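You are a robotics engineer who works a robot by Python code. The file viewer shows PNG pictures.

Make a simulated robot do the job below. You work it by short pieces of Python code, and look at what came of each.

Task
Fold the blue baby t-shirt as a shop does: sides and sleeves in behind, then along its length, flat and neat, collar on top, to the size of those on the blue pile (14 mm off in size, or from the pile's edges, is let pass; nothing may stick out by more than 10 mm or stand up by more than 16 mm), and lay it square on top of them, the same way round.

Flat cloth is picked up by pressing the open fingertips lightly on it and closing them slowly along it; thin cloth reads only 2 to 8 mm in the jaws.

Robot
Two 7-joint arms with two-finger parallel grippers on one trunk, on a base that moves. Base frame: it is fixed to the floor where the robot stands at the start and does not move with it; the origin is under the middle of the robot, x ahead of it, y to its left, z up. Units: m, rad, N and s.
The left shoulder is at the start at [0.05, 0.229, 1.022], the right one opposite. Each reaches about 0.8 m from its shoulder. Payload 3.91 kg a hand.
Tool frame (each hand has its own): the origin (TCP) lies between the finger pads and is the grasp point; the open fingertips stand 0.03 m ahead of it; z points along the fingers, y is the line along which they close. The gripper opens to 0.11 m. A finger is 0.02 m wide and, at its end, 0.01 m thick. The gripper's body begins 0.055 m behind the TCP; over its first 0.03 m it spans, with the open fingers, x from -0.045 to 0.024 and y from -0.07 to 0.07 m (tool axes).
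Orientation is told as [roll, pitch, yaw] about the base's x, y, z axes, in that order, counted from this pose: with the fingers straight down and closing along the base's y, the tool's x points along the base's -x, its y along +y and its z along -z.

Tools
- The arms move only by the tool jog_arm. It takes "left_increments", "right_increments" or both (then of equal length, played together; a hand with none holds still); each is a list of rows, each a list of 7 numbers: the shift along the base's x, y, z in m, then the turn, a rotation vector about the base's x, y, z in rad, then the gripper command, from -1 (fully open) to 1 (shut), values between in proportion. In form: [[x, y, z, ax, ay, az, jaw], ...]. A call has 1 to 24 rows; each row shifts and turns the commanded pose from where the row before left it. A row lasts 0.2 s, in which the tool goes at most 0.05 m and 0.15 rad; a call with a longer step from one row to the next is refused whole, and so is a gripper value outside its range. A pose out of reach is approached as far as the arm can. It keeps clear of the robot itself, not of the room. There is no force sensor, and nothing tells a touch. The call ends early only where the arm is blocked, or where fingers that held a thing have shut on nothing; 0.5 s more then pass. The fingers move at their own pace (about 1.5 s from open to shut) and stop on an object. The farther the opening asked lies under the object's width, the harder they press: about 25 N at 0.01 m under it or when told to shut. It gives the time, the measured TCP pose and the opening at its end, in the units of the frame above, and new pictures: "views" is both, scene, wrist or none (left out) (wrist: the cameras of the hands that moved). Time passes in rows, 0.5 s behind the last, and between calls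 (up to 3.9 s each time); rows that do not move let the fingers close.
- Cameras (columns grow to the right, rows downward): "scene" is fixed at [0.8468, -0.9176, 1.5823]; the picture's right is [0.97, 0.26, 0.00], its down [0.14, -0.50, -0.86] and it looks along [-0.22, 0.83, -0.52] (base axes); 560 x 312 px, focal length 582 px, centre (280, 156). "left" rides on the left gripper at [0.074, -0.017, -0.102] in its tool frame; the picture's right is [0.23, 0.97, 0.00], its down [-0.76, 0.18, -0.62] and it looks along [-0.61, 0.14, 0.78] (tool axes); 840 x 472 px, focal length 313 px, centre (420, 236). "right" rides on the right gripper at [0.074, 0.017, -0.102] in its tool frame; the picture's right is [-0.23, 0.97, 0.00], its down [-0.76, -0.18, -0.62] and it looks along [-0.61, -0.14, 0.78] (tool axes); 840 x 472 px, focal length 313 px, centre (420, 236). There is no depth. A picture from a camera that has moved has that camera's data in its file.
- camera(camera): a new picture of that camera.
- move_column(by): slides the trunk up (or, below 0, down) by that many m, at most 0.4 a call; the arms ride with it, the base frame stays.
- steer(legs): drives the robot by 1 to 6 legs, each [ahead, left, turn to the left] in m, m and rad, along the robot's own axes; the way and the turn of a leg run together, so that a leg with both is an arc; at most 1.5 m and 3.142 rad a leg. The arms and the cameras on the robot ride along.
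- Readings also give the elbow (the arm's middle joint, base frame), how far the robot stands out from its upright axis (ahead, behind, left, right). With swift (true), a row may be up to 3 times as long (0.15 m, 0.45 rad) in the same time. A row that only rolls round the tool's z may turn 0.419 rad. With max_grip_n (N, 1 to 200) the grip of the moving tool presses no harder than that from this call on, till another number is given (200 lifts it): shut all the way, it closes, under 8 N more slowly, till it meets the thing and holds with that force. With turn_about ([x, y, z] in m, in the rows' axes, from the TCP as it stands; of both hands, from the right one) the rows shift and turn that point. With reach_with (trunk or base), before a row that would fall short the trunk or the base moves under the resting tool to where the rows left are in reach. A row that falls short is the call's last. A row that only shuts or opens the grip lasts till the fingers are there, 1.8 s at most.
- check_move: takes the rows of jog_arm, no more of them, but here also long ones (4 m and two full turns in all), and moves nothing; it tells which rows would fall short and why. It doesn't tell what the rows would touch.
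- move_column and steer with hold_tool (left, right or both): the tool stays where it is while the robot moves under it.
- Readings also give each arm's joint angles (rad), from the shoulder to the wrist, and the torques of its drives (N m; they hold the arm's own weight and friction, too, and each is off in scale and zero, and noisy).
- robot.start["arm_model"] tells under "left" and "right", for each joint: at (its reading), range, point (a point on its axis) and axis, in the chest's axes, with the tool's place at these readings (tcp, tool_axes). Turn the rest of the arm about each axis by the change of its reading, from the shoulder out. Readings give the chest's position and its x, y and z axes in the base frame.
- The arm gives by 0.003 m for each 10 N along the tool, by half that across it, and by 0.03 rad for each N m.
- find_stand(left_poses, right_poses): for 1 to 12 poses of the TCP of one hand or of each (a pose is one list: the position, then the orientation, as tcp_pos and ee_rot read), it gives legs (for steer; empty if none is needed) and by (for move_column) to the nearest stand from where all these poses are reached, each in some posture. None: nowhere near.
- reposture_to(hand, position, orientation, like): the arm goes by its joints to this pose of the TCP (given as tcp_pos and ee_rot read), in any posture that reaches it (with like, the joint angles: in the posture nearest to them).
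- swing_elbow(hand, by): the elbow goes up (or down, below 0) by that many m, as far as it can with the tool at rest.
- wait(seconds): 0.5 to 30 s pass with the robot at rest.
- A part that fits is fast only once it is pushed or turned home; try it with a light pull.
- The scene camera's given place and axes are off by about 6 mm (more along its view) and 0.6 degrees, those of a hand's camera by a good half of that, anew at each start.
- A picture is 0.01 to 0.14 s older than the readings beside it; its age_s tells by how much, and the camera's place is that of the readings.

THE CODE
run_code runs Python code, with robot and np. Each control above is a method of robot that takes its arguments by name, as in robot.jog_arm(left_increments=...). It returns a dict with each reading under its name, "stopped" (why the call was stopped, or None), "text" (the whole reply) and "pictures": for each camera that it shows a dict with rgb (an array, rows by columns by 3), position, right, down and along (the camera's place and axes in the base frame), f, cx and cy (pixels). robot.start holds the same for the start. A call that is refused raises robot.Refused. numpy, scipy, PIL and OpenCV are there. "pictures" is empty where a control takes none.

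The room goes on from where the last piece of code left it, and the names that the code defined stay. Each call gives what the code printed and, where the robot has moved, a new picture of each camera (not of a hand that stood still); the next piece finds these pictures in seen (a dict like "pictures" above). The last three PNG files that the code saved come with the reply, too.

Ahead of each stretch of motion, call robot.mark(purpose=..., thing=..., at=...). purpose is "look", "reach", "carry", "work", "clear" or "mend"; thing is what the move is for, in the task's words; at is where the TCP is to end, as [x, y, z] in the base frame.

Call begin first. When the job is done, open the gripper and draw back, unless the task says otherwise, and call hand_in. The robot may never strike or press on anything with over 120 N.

Request:
begin()

```text
The code runs in /workdir/runs/start0.
t: 0.0
left_tcp_pos: [0.4848, 0.1701, 1.1389]
left_ee_rot: [0.0, 0.005, 0.003]
left_width: 0.1099
left_joint angles: [2.538, 0.323, -2.278, 1.131, -0.654, 1.754, -2.585]
left_joint torques: [12.17, -0.73, 2.79, -5.15, -0.02, 0.24, 0.13]
left_elbow: [0.2311, 0.3128, 1.2599]
right_tcp_pos: [0.3291, -0.1285, 1.0966]
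right_ee_rot: [0.003, -0.002, -0.007]
right_width: 0.1099
right_joint angles: [2.524, 0.635, -1.808, 1.857, -0.752, 1.703, -1.95]
right_joint torques: [6.03, -2.51, 5.99, -6.26, 0.08, 0.1, 0.05]
right_elbow: [0.2051, -0.3969, 1.2318]
trunk travel left (down, up): [-0.242, 0.261]
robot x, y, heading: [0.0017, 0.0031, 0.001]
stands out: [0.53, 0.3, 0.39, 0.46]
chest position: [-0.0002, -0.0001, 1.0215]
chest axes: [[1.0, 0.0, 0.0], [0.0, 1.0, 0.0], [0.0, 0.0, 1.0]]
at 0 s; pictures: scene, right, left
```

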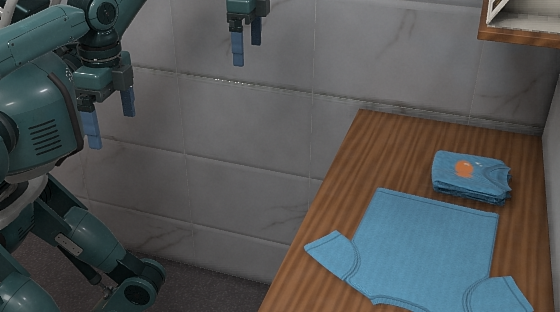

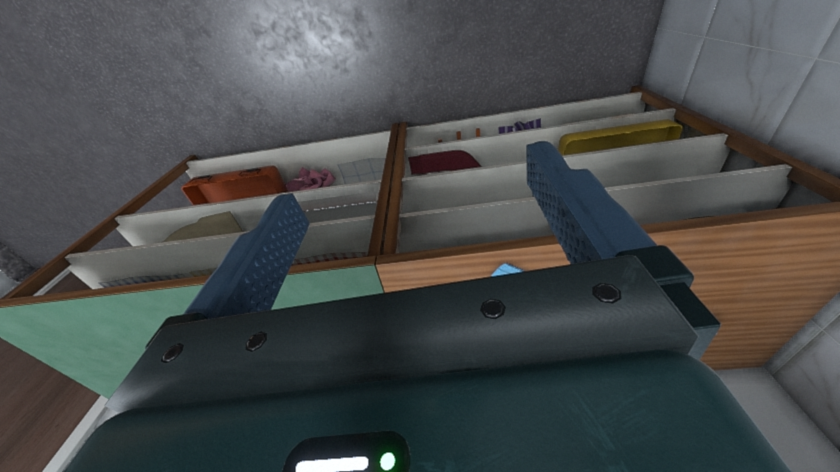

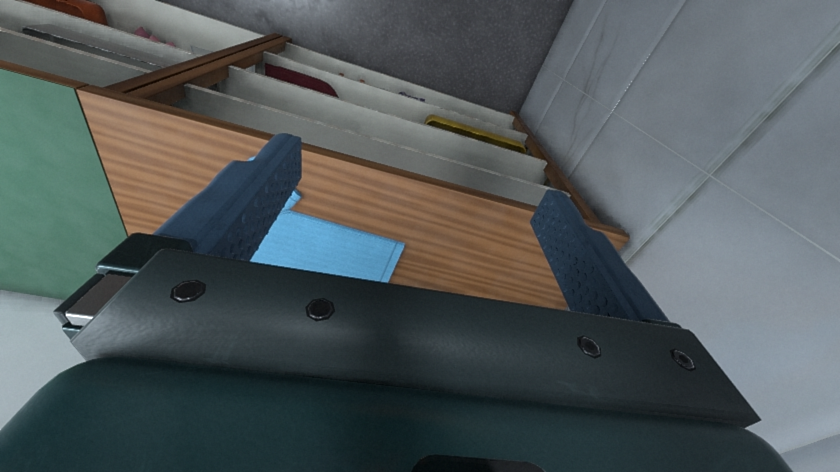

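```python
import numpy as np, cv2
from PIL import Image
S=robot.start
print(S.keys())
for k,v in S.items():
    if k not in('pictures','text','arm_model'): print(k,v)
print(S['arm_model'])
for n,p in S['pictures'].items():
    print(n,{k:(v if k!='rgb' else v.shape) for k,v in p.items()})
im=S['pictures']['scene']['rgb']
Image.fromarray(im).resize((1680,936),Image.LANCZOS).save('s.png')
Image.fromarray(im[130:312,280:560]).resize((1680,1092),Image.BICUBIC).save('s2.png')
```

```text
dict_keys(['stopped', 'text', 't', 'left_tcp_pos', 'left_ee_rot', 'left_width', 'left_joint angles', 'left_joint torques', 'left_elbow', 'right_tcp_pos', 'right_ee_rot', 'right_width', 'right_joint angles', 'right_joint torques', 'right_elbow', 'trunk travel left (down, up)', 'robot x, y, heading', 'stands out', 'chest position', 'chest axes', 'pictures', 'arm_model'])
stopped None
t 0.0
left_tcp_pos [0.4848, 0.1701, 1.1389]
left_ee_rot [0.0, 0.005, 0.003]
left_width 0.1099
left_joint angles [2.538, 0.323, -2.278, 1.131, -0.654, 1.754, -2.585]
left_joint torques [12.17, -0.73, 2.79, -5.15, -0.02, 0.24, 0.13]
left_elbow [0.2311, 0.3128, 1.2599]
right_tcp_pos [0.3291, -0.1285, 1.0966]
right_ee_rot [0.003, -0.002, -0.007]
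right_width 0.1099
right_joint angles [2.524, 0.635, -1.808, 1.857, -0.752, 1.703, -1.95]
right_joint torques [6.03, -2.51, 5.99, -6.26, 0.08, 0.1, 0.05]
right_elbow [0.2051, -0.3969, 1.2318]
trunk travel left (down, up) [-0.242, 0.261]
robot x, y, heading [0.0017, 0.0031, 0.001]
stands out [0.53, 0.3, 0.39, 0.46]
chest position [-0.0002, -0.0001, 1.0215]
chest axes [[1.0, 0.0, 0.0], [0.0, 1.0, 0.0], [0.0, 0.0, 1.0]]
{'left': {'at': [2.53684, 0.32358, -2.27818, 1.13097, -0.65485, 1.75388, -2.58501], 'range': [[-1.15192, 2.96706], [-0.40143, 2.56563], [-2.56563, 2.56563], [0.03491, 2.51327], [-2.86234, 2.86234], [-2.00713, 2.00713], [-3.00197, 3.00197]], 'point': [[0.05, 0.1646, 0.0], [0.05, 0.229, 0.0], [0.1001, 0.2586, 0.0725], [0.2305, 0.3132, 0.2384], [0.315, 0.2755, 0.271], [0.4858, 0.1701, 0.3072], [0.4855, 0.17, 0.2522]], 'axis': [[0.0, -1.0, 0.0], [-0.8227, 0.0, 0.5685], [-0.539, -0.318, -0.78], [0.5078, 0.6162, -0.6021], [-0.8376, 0.5166, -0.1777], [0.5255, 0.8508, -0.0034], [0.0056, 0.0005, 1.0]], 'slides': [False, False, False, False, False, False, False], 'tcp': [0.4848, 0.17, 0.1172], 'tool_axes': [[-1.0, -0.0032, 0.0056], [-0.0032, 1.0, -0.0005], [-0.0056, -0.0005, -1.0]]}, 'right': {'at': [2.52392, 0.63582, -1.80834, 1.85738, -0.75259, 1.70274, -1.94971], 'range': [[-1.15192, 2.96706], [-0.40143, 2.56563], [-2.56563, 2.56563], [0.03491, 2.51327], [-2.86234, 2.86234], [-2.00713, 2.00713], [-3.00197, 3.00197]], 'point': [[0.05, -0.1646, 0.0], [0.05, -0.229, 0.0], [0.0933, -0.2842, 0.061], [0.205, -0.3975, 0.21], [0.2527, -0.3163, 0.2375], [0.3287, -0.1291, 0.2651], [0.3289, -0.1289, 0.2101]], 'axis': [[0.0, -1.0, 0.0], [0.8153, 0.0, -0.5791], [0.4659, -0.5939, 0.6559], [-0.7114, 0.1893, 0.6768], [0.3729, 0.9179, 0.1352], [-0.9264, 0.3765, -0.0006], [0.002, 0.0033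, -1.0]], 'slides': [False, False, False, False, False, False, False], 'tcp': [0.3291, -0.1284, 0.0751], 'tool_axes': [[-1.0, 0.0072, -0.002], [0.0072, 1.0, 0.0033], [0.002, 0.0033, -1.0]]}}
scene {'position': array([ 0.8468, -0.9176,  1.5823]), 'right': array([0.9654, 0.2606, 0.    ]), 'down': array([ 0.135 , -0.4999, -0.8555]), 'along': array([-0.223 ,  0.8259, -0.5178]), 'f': 582.2, 'cx': 280.0, 'cy': 156.0, 'age_s': 0.108, 'rgb': (312, 560, 3)}
right {'position': array([ 0.2556, -0.1108,  1.1977]), 'right': array([0.2337, 0.9723, 0.0042]), 'down': array([ 0.759 , -0.1851,  0.6242]), 'along': array([ 0.6078, -0.1426, -0.7812]), 'f': 313.4, 'cx': 420.0, 'cy': 236.0, 'age_s': 0.037, 'rgb': (472, 840, 3)}
left {'position': array([0.4108, 0.1513, 1.2416]), 'right': array([-0.2311,  0.9729,  0.0014]), 'down': array([0.7643, 0.1807, 0.619 ]), 'along': array([ 0.602 ,  0.1441, -0.7853]), 'f': 313.4, 'cx': 420.0, 'cy': 236.0, 'age_s': 0.036, 'rgb': (472, 840, 3)}
at 0 s; pictures: s.png, s2.png
```

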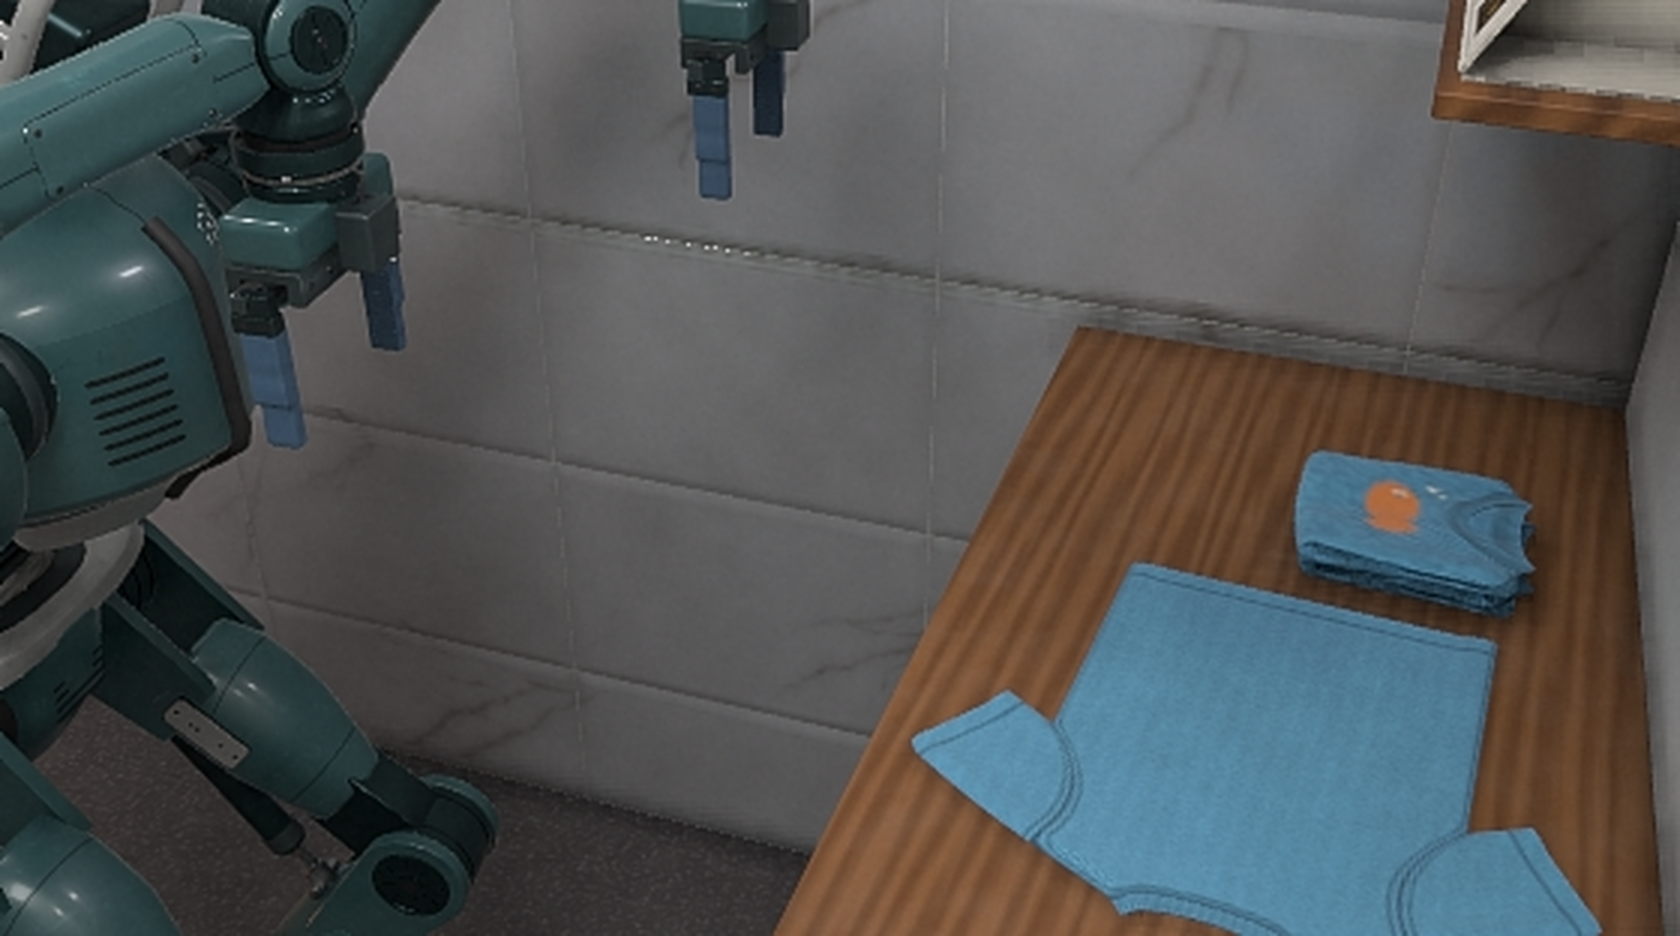

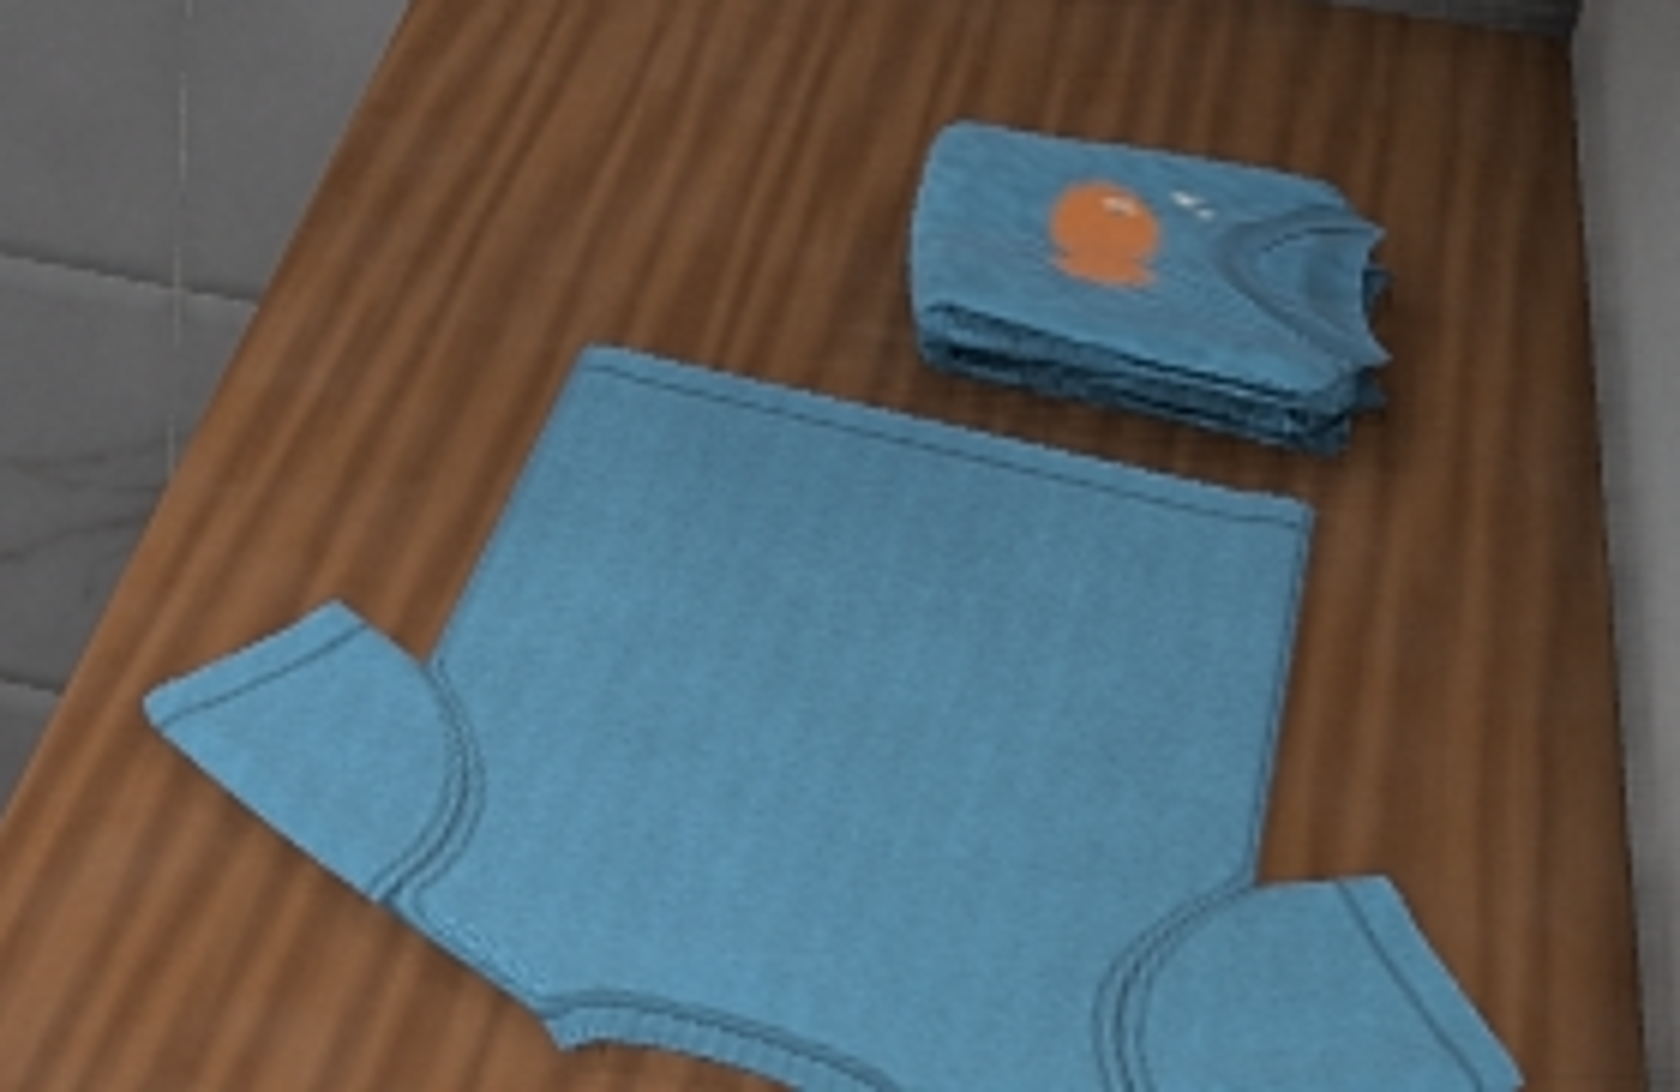

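```python
def ray(p,u,v):
    d=np.array(p['along'])+np.array(p['right'])*(u-p['cx'])/p['f']+np.array(p['down'])*(v-p['cy'])/p['f']
    return np.array(p['position']),d/np.linalg.norm(d)
def hit(p,u,v,z):
    o,d=ray(p,u,v); return o+d*(z-o[2])/d[2]
def proj(p,X):
    X=np.asarray(X,float)-p['position']; z=X@p['along']
    return np.stack([p['cx']+p['f']*(X@p['right'])/z,p['cy']+p['f']*(X@p['down'])/z],-1)
def tri(*obs):
    A=np.zeros((3,3));b=np.zeros(3)
    for p,u,v in obs:
        o,d=ray(p,u,v);M=np.eye(3)-np.outer(d,d);A+=M;b+=M@o
    X=np.linalg.solve(A,b)
    return X,[np.linalg.norm(np.cross(X-ray(*o)[0],ray(*o)[1])) for o in obs]
P0=S['pictures']
def crop(p,u0,v0,u1,v1,s,name,step=10):
    im=Image.fromarray(p['rgb'][v0:v1,u0:u1]).resize(((u1-u0)*s,(v1-v0)*s),Image.BICUBIC)
    im.save(name)
crop(P0['left'],240,170,440,300,7,'a.png')
crop(P0['right'],460,240,560,300,10,'b.png')
print(tri((P0['scene'],378,187.5),(P0['left'],404,242)))
print(tri((P0['scene'],359.5,109),(P0['left'],627,246)))
```

```text
(array([0.76801625, 0.21062911, 0.81736552]), [np.float64(0.010881180306456477), np.float64(0.010881180306456139)])
(array([0.67315933, 0.58778364, 0.82745499]), [np.float64(0.005986514100289732), np.float64(0.005986514100290022)])
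at 0 s; pictures: a.png, b.png
```

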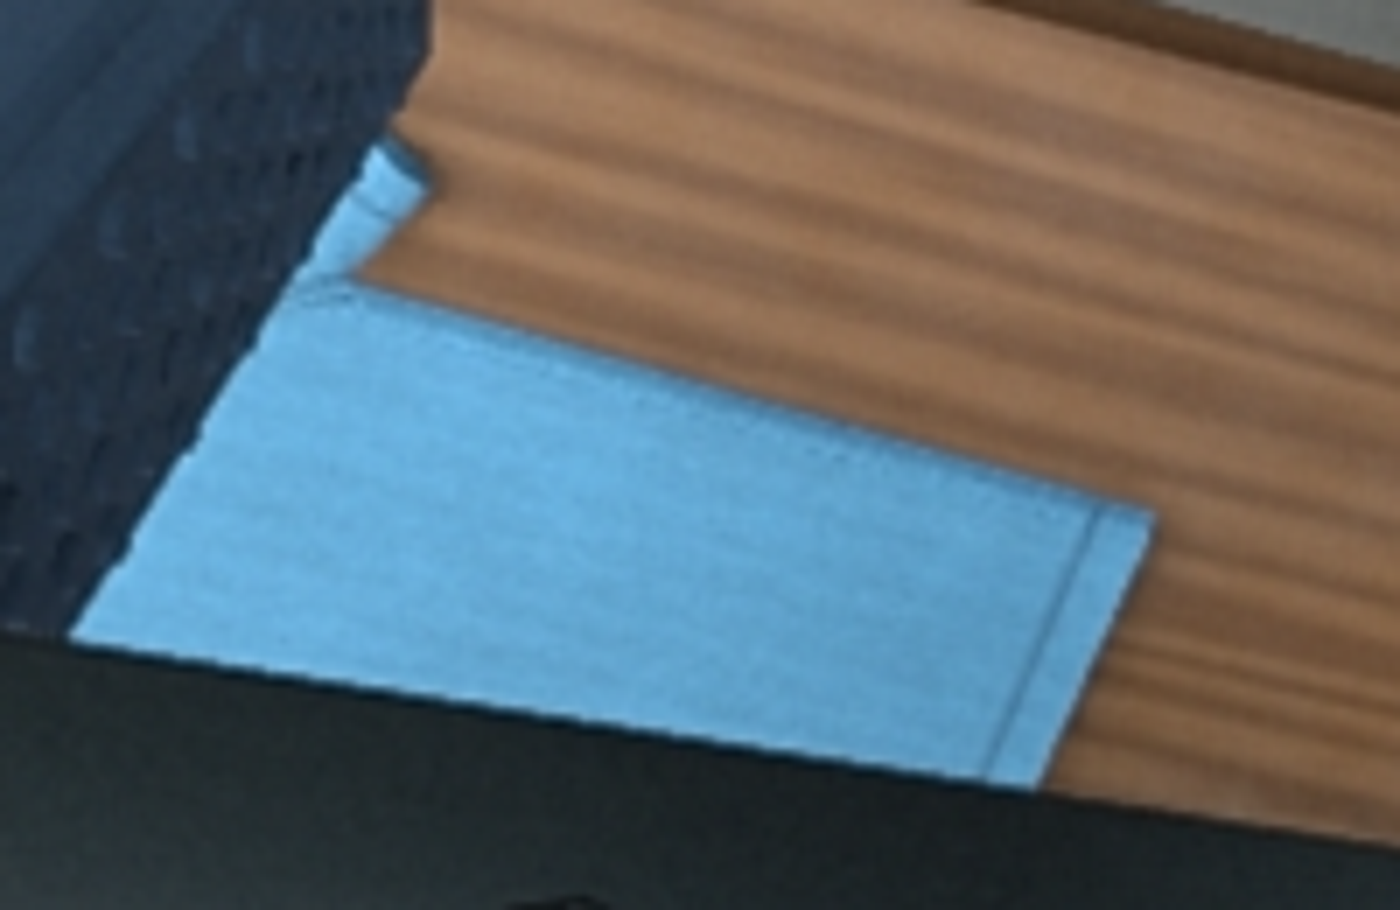

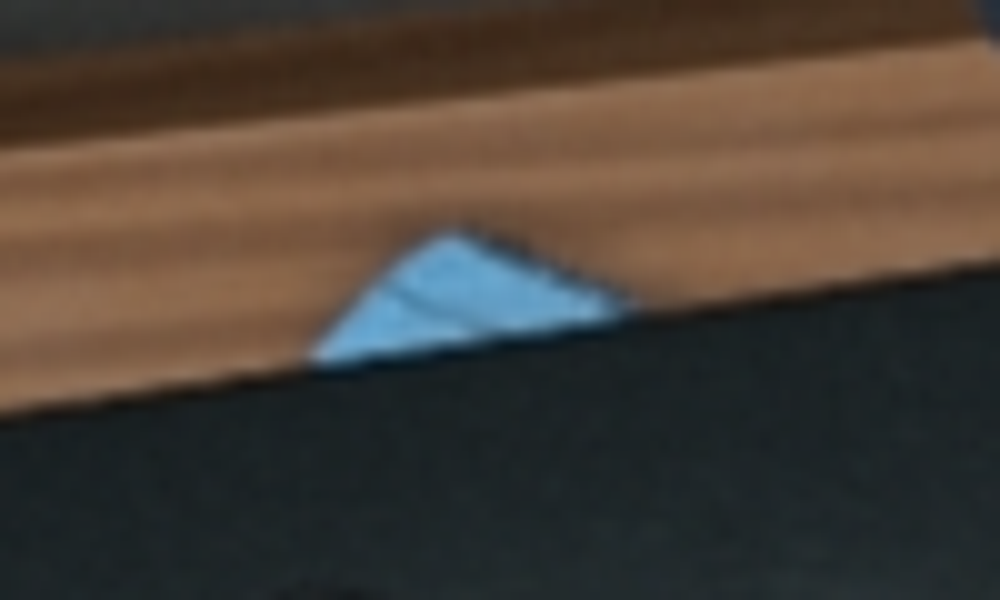

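```python
from PIL import ImageDraw
print(tri((P0['scene'],378.3,187.7),(P0['left'],405,243)))
print(tri((P0['scene'],336,230.3),(P0['left'],301,196.5)))
print(tri((P0['scene'],351.5,240.5),(P0['left'],290,209.5)))
print(tri((P0['scene'],304,247),(P0['right'],505,263)))
def ortho(p,z,x0,x1,y0,y1,res=0.0005,grid=0.05,name=None,marks=()):
    # image: up = +x, left = +y
    H=int(round((x1-x0)/res));W=int(round((y1-y0)/res))
    xs=x1-(np.arange(H)+.5)*res; ys=y1-(np.arange(W)+.5)*res
    X=np.stack(np.broadcast_arrays(xs[:,None],ys[None,:],z),-1)
    uv=proj(p,X).astype(np.float32)
    behind=((X-p['position'])@p['along'])<0.01
    uv[behind]=-10
    out=cv2.remap(p['rgb'],uv[...,0]-.5*0,uv[...,1]-.5*0,cv2.INTER_CUBIC)
    im=Image.fromarray(out);d=ImageDraw.Draw(im,'RGBA')
    if grid:
        for x in np.arange(np.ceil(x0/grid)*grid,x1,grid):
            r=(x1-x)/res;d.line([(0,r),(W,r)],fill=(255,255,0,70));d.text((2,r+1),'%.2f'%x,fill=(255,255,0,255))
        for y in np.arange(np.ceil(y0/grid)*grid,y1,grid):
            c=(y1-y)/res;d.line([(c,0),(c,H)],fill=(255,255,0,70));d.text((c+2,2),'%.2f'%y,fill=(255,255,0,255))
    for m in marks:
        r=(x1-m[0])/res;c=(y1-m[1])/res;d.ellipse([c-3,r-3,c+3,r+3],fill=(255,0,0,255))
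    if name: im.save(name)
    return im
ortho(P0['scene'],0.82,0.6,1.25,-0.25,0.65,0.0006,name='o.png')
```

```text
(array([0.76935061, 0.21242865, 0.81658103]), [np.float64(0.009892838612276758), np.float64(0.00989283861227658)])
(array([0.705676  , 0.03242153, 0.8212409 ]), [np.float64(0.005665046765249502), np.float64(0.0056650467652494055)])
(array([0.74045605, 0.01370112, 0.81543896]), [np.float64(0.006932398621733423), np.float64(0.006932398621733342)])
(array([ 0.65266669, -0.04709525,  0.82013044]), [np.float64(0.012736497819953755), np.float64(0.012736497819953962)])
at 0 s; pictures: o.png
```

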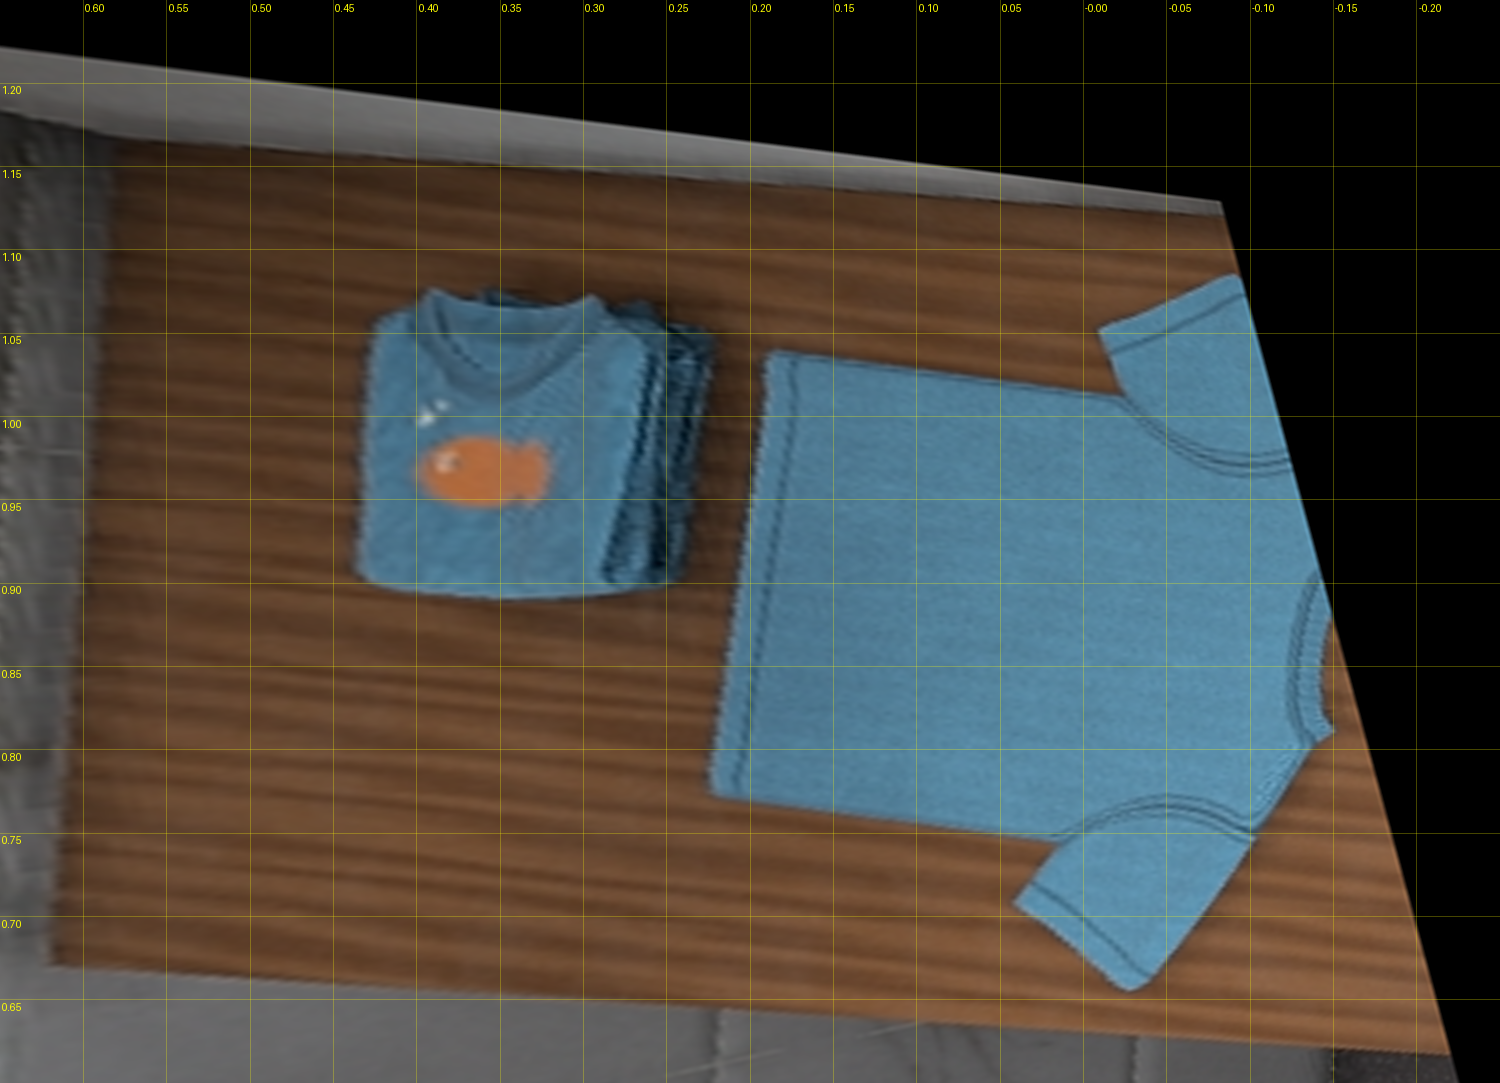

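```python
print([m for m in dir(robot) if not m.startswith('_')])
crop(P0['scene'],440,0,560,140,8,'a.png')
R_=P0['right'];L_=P0['left']
print('bottom',hit(R_,398,123,0),hit(R_,190,156,0),hit(R_,640,87,0), hit(L_,279,35,0),hit(L_,515,113,0))
print('top',hit(R_,375,260,.82),hit(R_,800,212,.82),hit(R_,20,300,.82),hit(L_,78,87,.82),hit(L_,627,246,.82))
print(tri((R_,375,260),(L_,78,87)),tri((R_,398,123),(L_,279,35)))
ortho(R_,0.82,0.4,1.0,-0.9,0.7,0.001,0.1,name='b.png')
print(robot.find_stand(left_poses=[[0.78,0.2,0.85,0,0,3.14],[0.9,0.2,0.85,0,0,3.14]],right_poses=[[0.68,-0.02,0.85,0,0,3.14],[0.94,-0.05,0.85,0,0,3.14]]))
```

```text
['Refused', 'start']
bottom [ 0.63366435 -0.28228016  0.        ] [ 0.563453  -1.1375171  0.       ] [0.71350514 0.5887979  0.        ] [ 0.63728979 -0.27851558  0.        ] [0.69103524 0.59595641 0.        ]
top [ 0.5810013  -0.26331212  0.82      ] [0.63748585 0.37077355 0.82      ] [ 0.52179846 -0.92533227  0.82      ] [ 0.60220234 -0.24002889  0.82      ] [0.67201519 0.58825041 0.82      ]
(array([ 0.62296644, -0.28314123,  0.77250561]), [np.float64(0.0008989577148161344), np.float64(0.0008989577148161503)]) (array([ 0.64077552, -0.28557883, -0.02123608]), [np.float64(0.000456587074152952), np.float64(0.000456587074153073)])
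{'stopped': None, 'text': 'legs: None\nby: None', 'legs': None, 'by': None, 'pictures': {}}
at 0 s; pictures: scene, a.png, b.png
```

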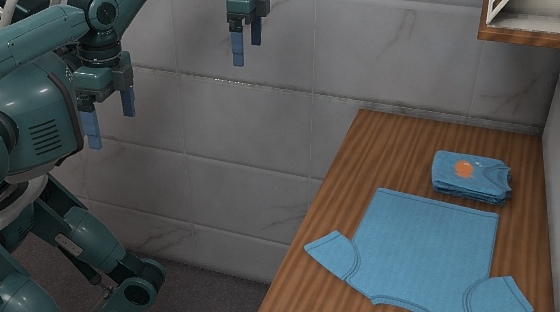

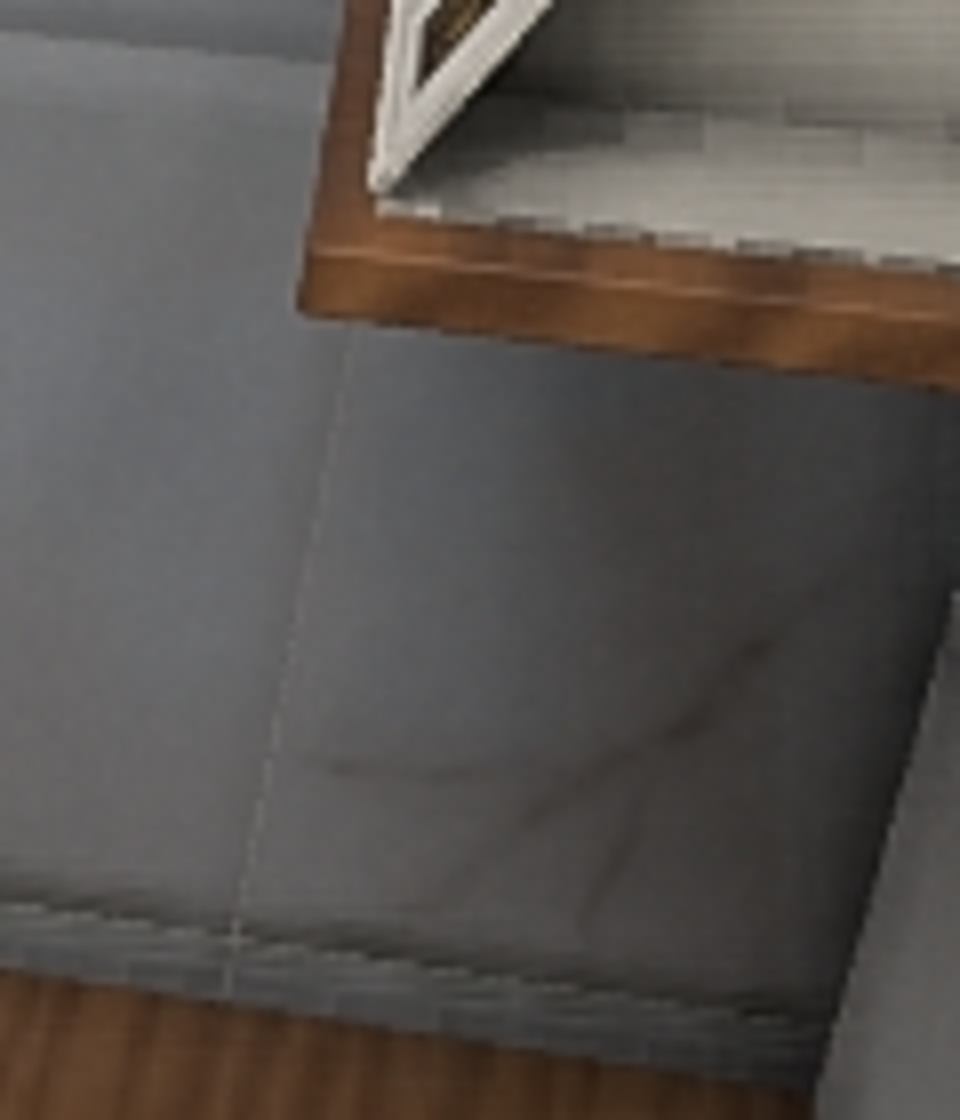

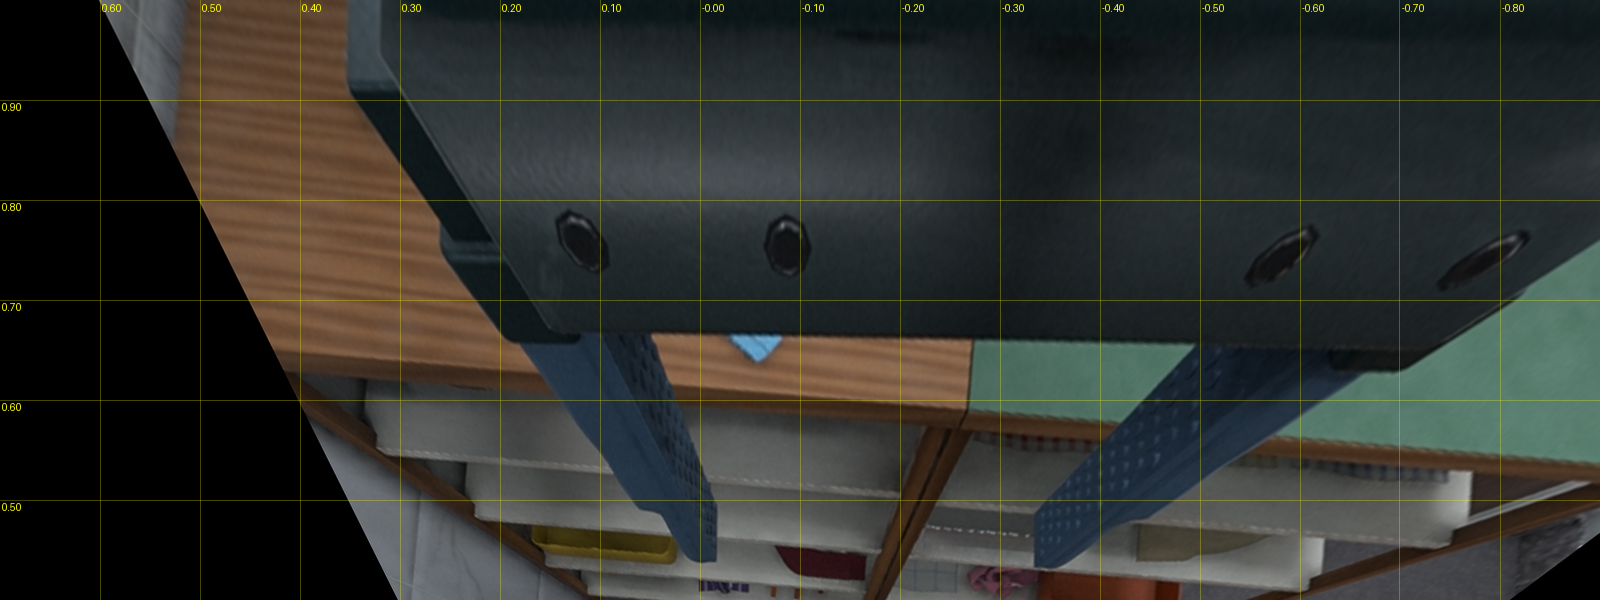

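```python
from scipy.spatial.transform import Rotation as Rot, Slerp
R0=np.diag([-1.,1,-1])
def Rof(e): return Rot.from_euler('xyz',e).as_matrix()@R0
def eof(R): return Rot.from_matrix(R@R0).as_euler('xyz')
def Rv(v): return Rot.from_rotvec(v).as_matrix()
def Rz(a): return Rv([0,0,a])
AM=S['arm_model']
def fk(side,q):
    m=AM[side];R=np.eye(3);t=np.zeros(3);pts=[]
    for i in range(7):
        p=np.array(m['point'][i]);a=np.array(m['axis'][i]);a=a/np.linalg.norm(a)
        pts.append(R@p+t)
        Ri=Rv(a*(q[i]-m['at'][i]));t=t+R@(p-Ri@p);R=R@Ri
    return R@np.array(m['tcp'])+t,R@np.array(m['tool_axes']).T,np.array(pts)
LOG=[];PICS=[]
np.set_printoptions(precision=4,suppress=True,linewidth=160)
def show(r):
    global last
    last=r;LOG.append({k:v for k,v in r.items() if k!='pictures'})
    print('t',r['t'],'stopped',r['stopped'],'base',r['robot x, y, heading'],'chest',r['chest position'],'out',r['stands out'])
    for s in('left','right'):
        print(s,r[s+'_tcp_pos'],r[s+'_ee_rot'],'w',r[s+'_width'],'elb',r[s+'_elbow']);print('   q',r[s+'_joint angles'],'tau',r[s+'_joint torques'])
def snap(tag,cams=('scene','left','right')):
    d={}
    for c in cams:
        d[c]=robot.camera(camera=c)['pictures'][c]
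    PICS.append((tag,d));return d
PICS.append(('start',P0))
robot.mark(purpose='reach',thing='blue baby t-shirt',at=[0.67,0.18,1.139])
r=robot.steer(legs=[[0.18,0.045,-0.063]]);show(r)
P1=snap('stand1')
```

```text
t 1.8 stopped None base [0.1821, 0.0431, -0.063] chest [0.1811, 0.0403, 1.0216] out [0.53, 0.3, 0.39, 0.46]
left [0.6753, 0.1806, 1.1388] [0.0, 0.005, -0.058] w 0.1099 elb [0.43, 0.3392, 1.2599]
   q [2.538, 0.323, -2.278, 1.131, -0.654, 1.754, -2.585] tau [12.07, -0.27, 2.79, -5.21, -0.01, 0.27, 0.11]
right [0.5022, -0.1077, 1.0965] [0.003, -0.001, -0.068] w 0.1099 elb [0.3621, -0.3689, 1.232]
   q [2.524, 0.635, -1.808, 1.857, -0.752, 1.703, -1.95] tau [6.24, -1.53, 5.95, -6.3, 0.08, 0.0, -0.01]
at 2 s; pictures: scene, right, left
```

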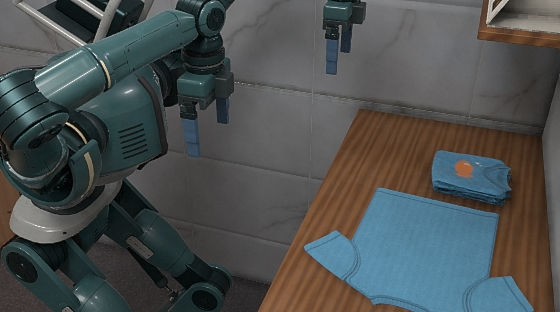

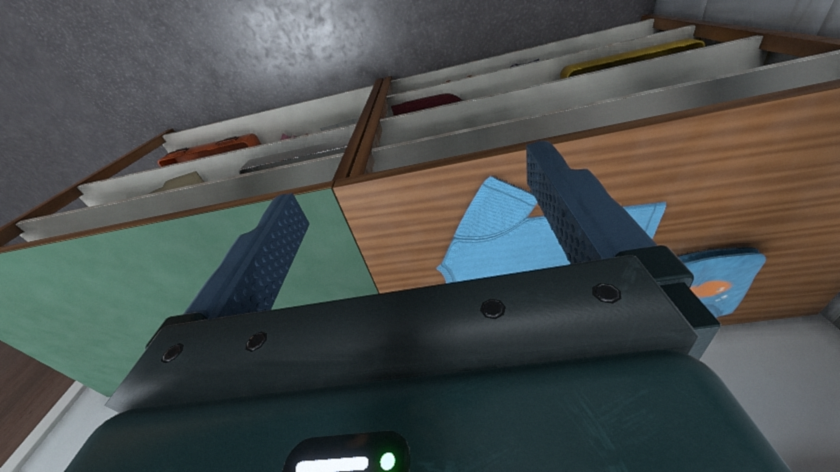

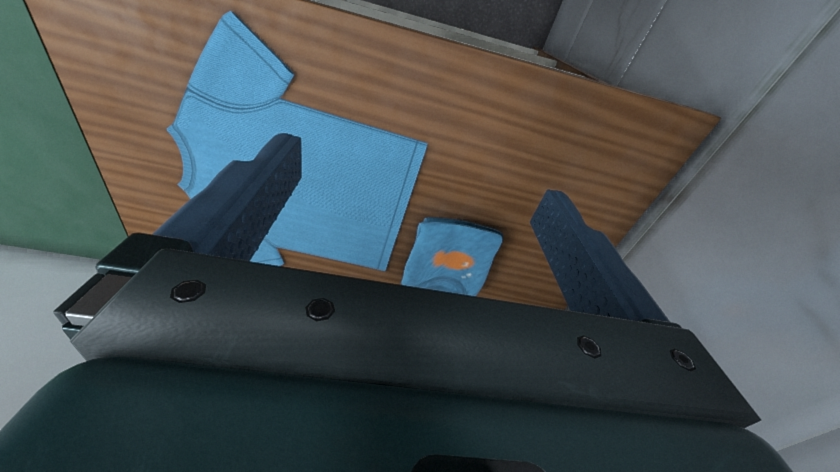

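```python
def crop(p,u0,v0,u1,v1,s,name,step=10,pts=()):
    im=Image.fromarray(p['rgb'][v0:v1,u0:u1]).resize(((u1-u0)*s,(v1-v0)*s),Image.BICUBIC)
    d=ImageDraw.Draw(im,'RGBA')
    if step:
        for u in range(-(-u0//step)*step,u1,step):
            x=(u-u0)*s;d.line([(x,0),(x,im.size[1])],fill=(255,255,0,45));d.text((x+2,1),str(u),fill=(255,255,0,255))
        for v in range(-(-v0//step)*step,v1,step):
            y=(v-v0)*s;d.line([(0,y),(im.size[0],y)],fill=(255,255,0,45));d.text((1,y+1),str(v),fill=(255,255,0,255))
    for u,v in pts:
        x=(u-u0)*s;y=(v-v0)*s;d.ellipse([x-3,y-3,x+3,y+3],fill=(255,0,0,255))
    if name: im.save(name)
    return im
crop(P1['left'],150,0,530,310,4,'a.png',20)
crop(P1['right'],420,160,780,330,5,'b.png',20)
crop(P1['scene'],290,140,550,312,6,'c.png',10)
```

```text
at 2 s; pictures: a.png, b.png, c.png
```

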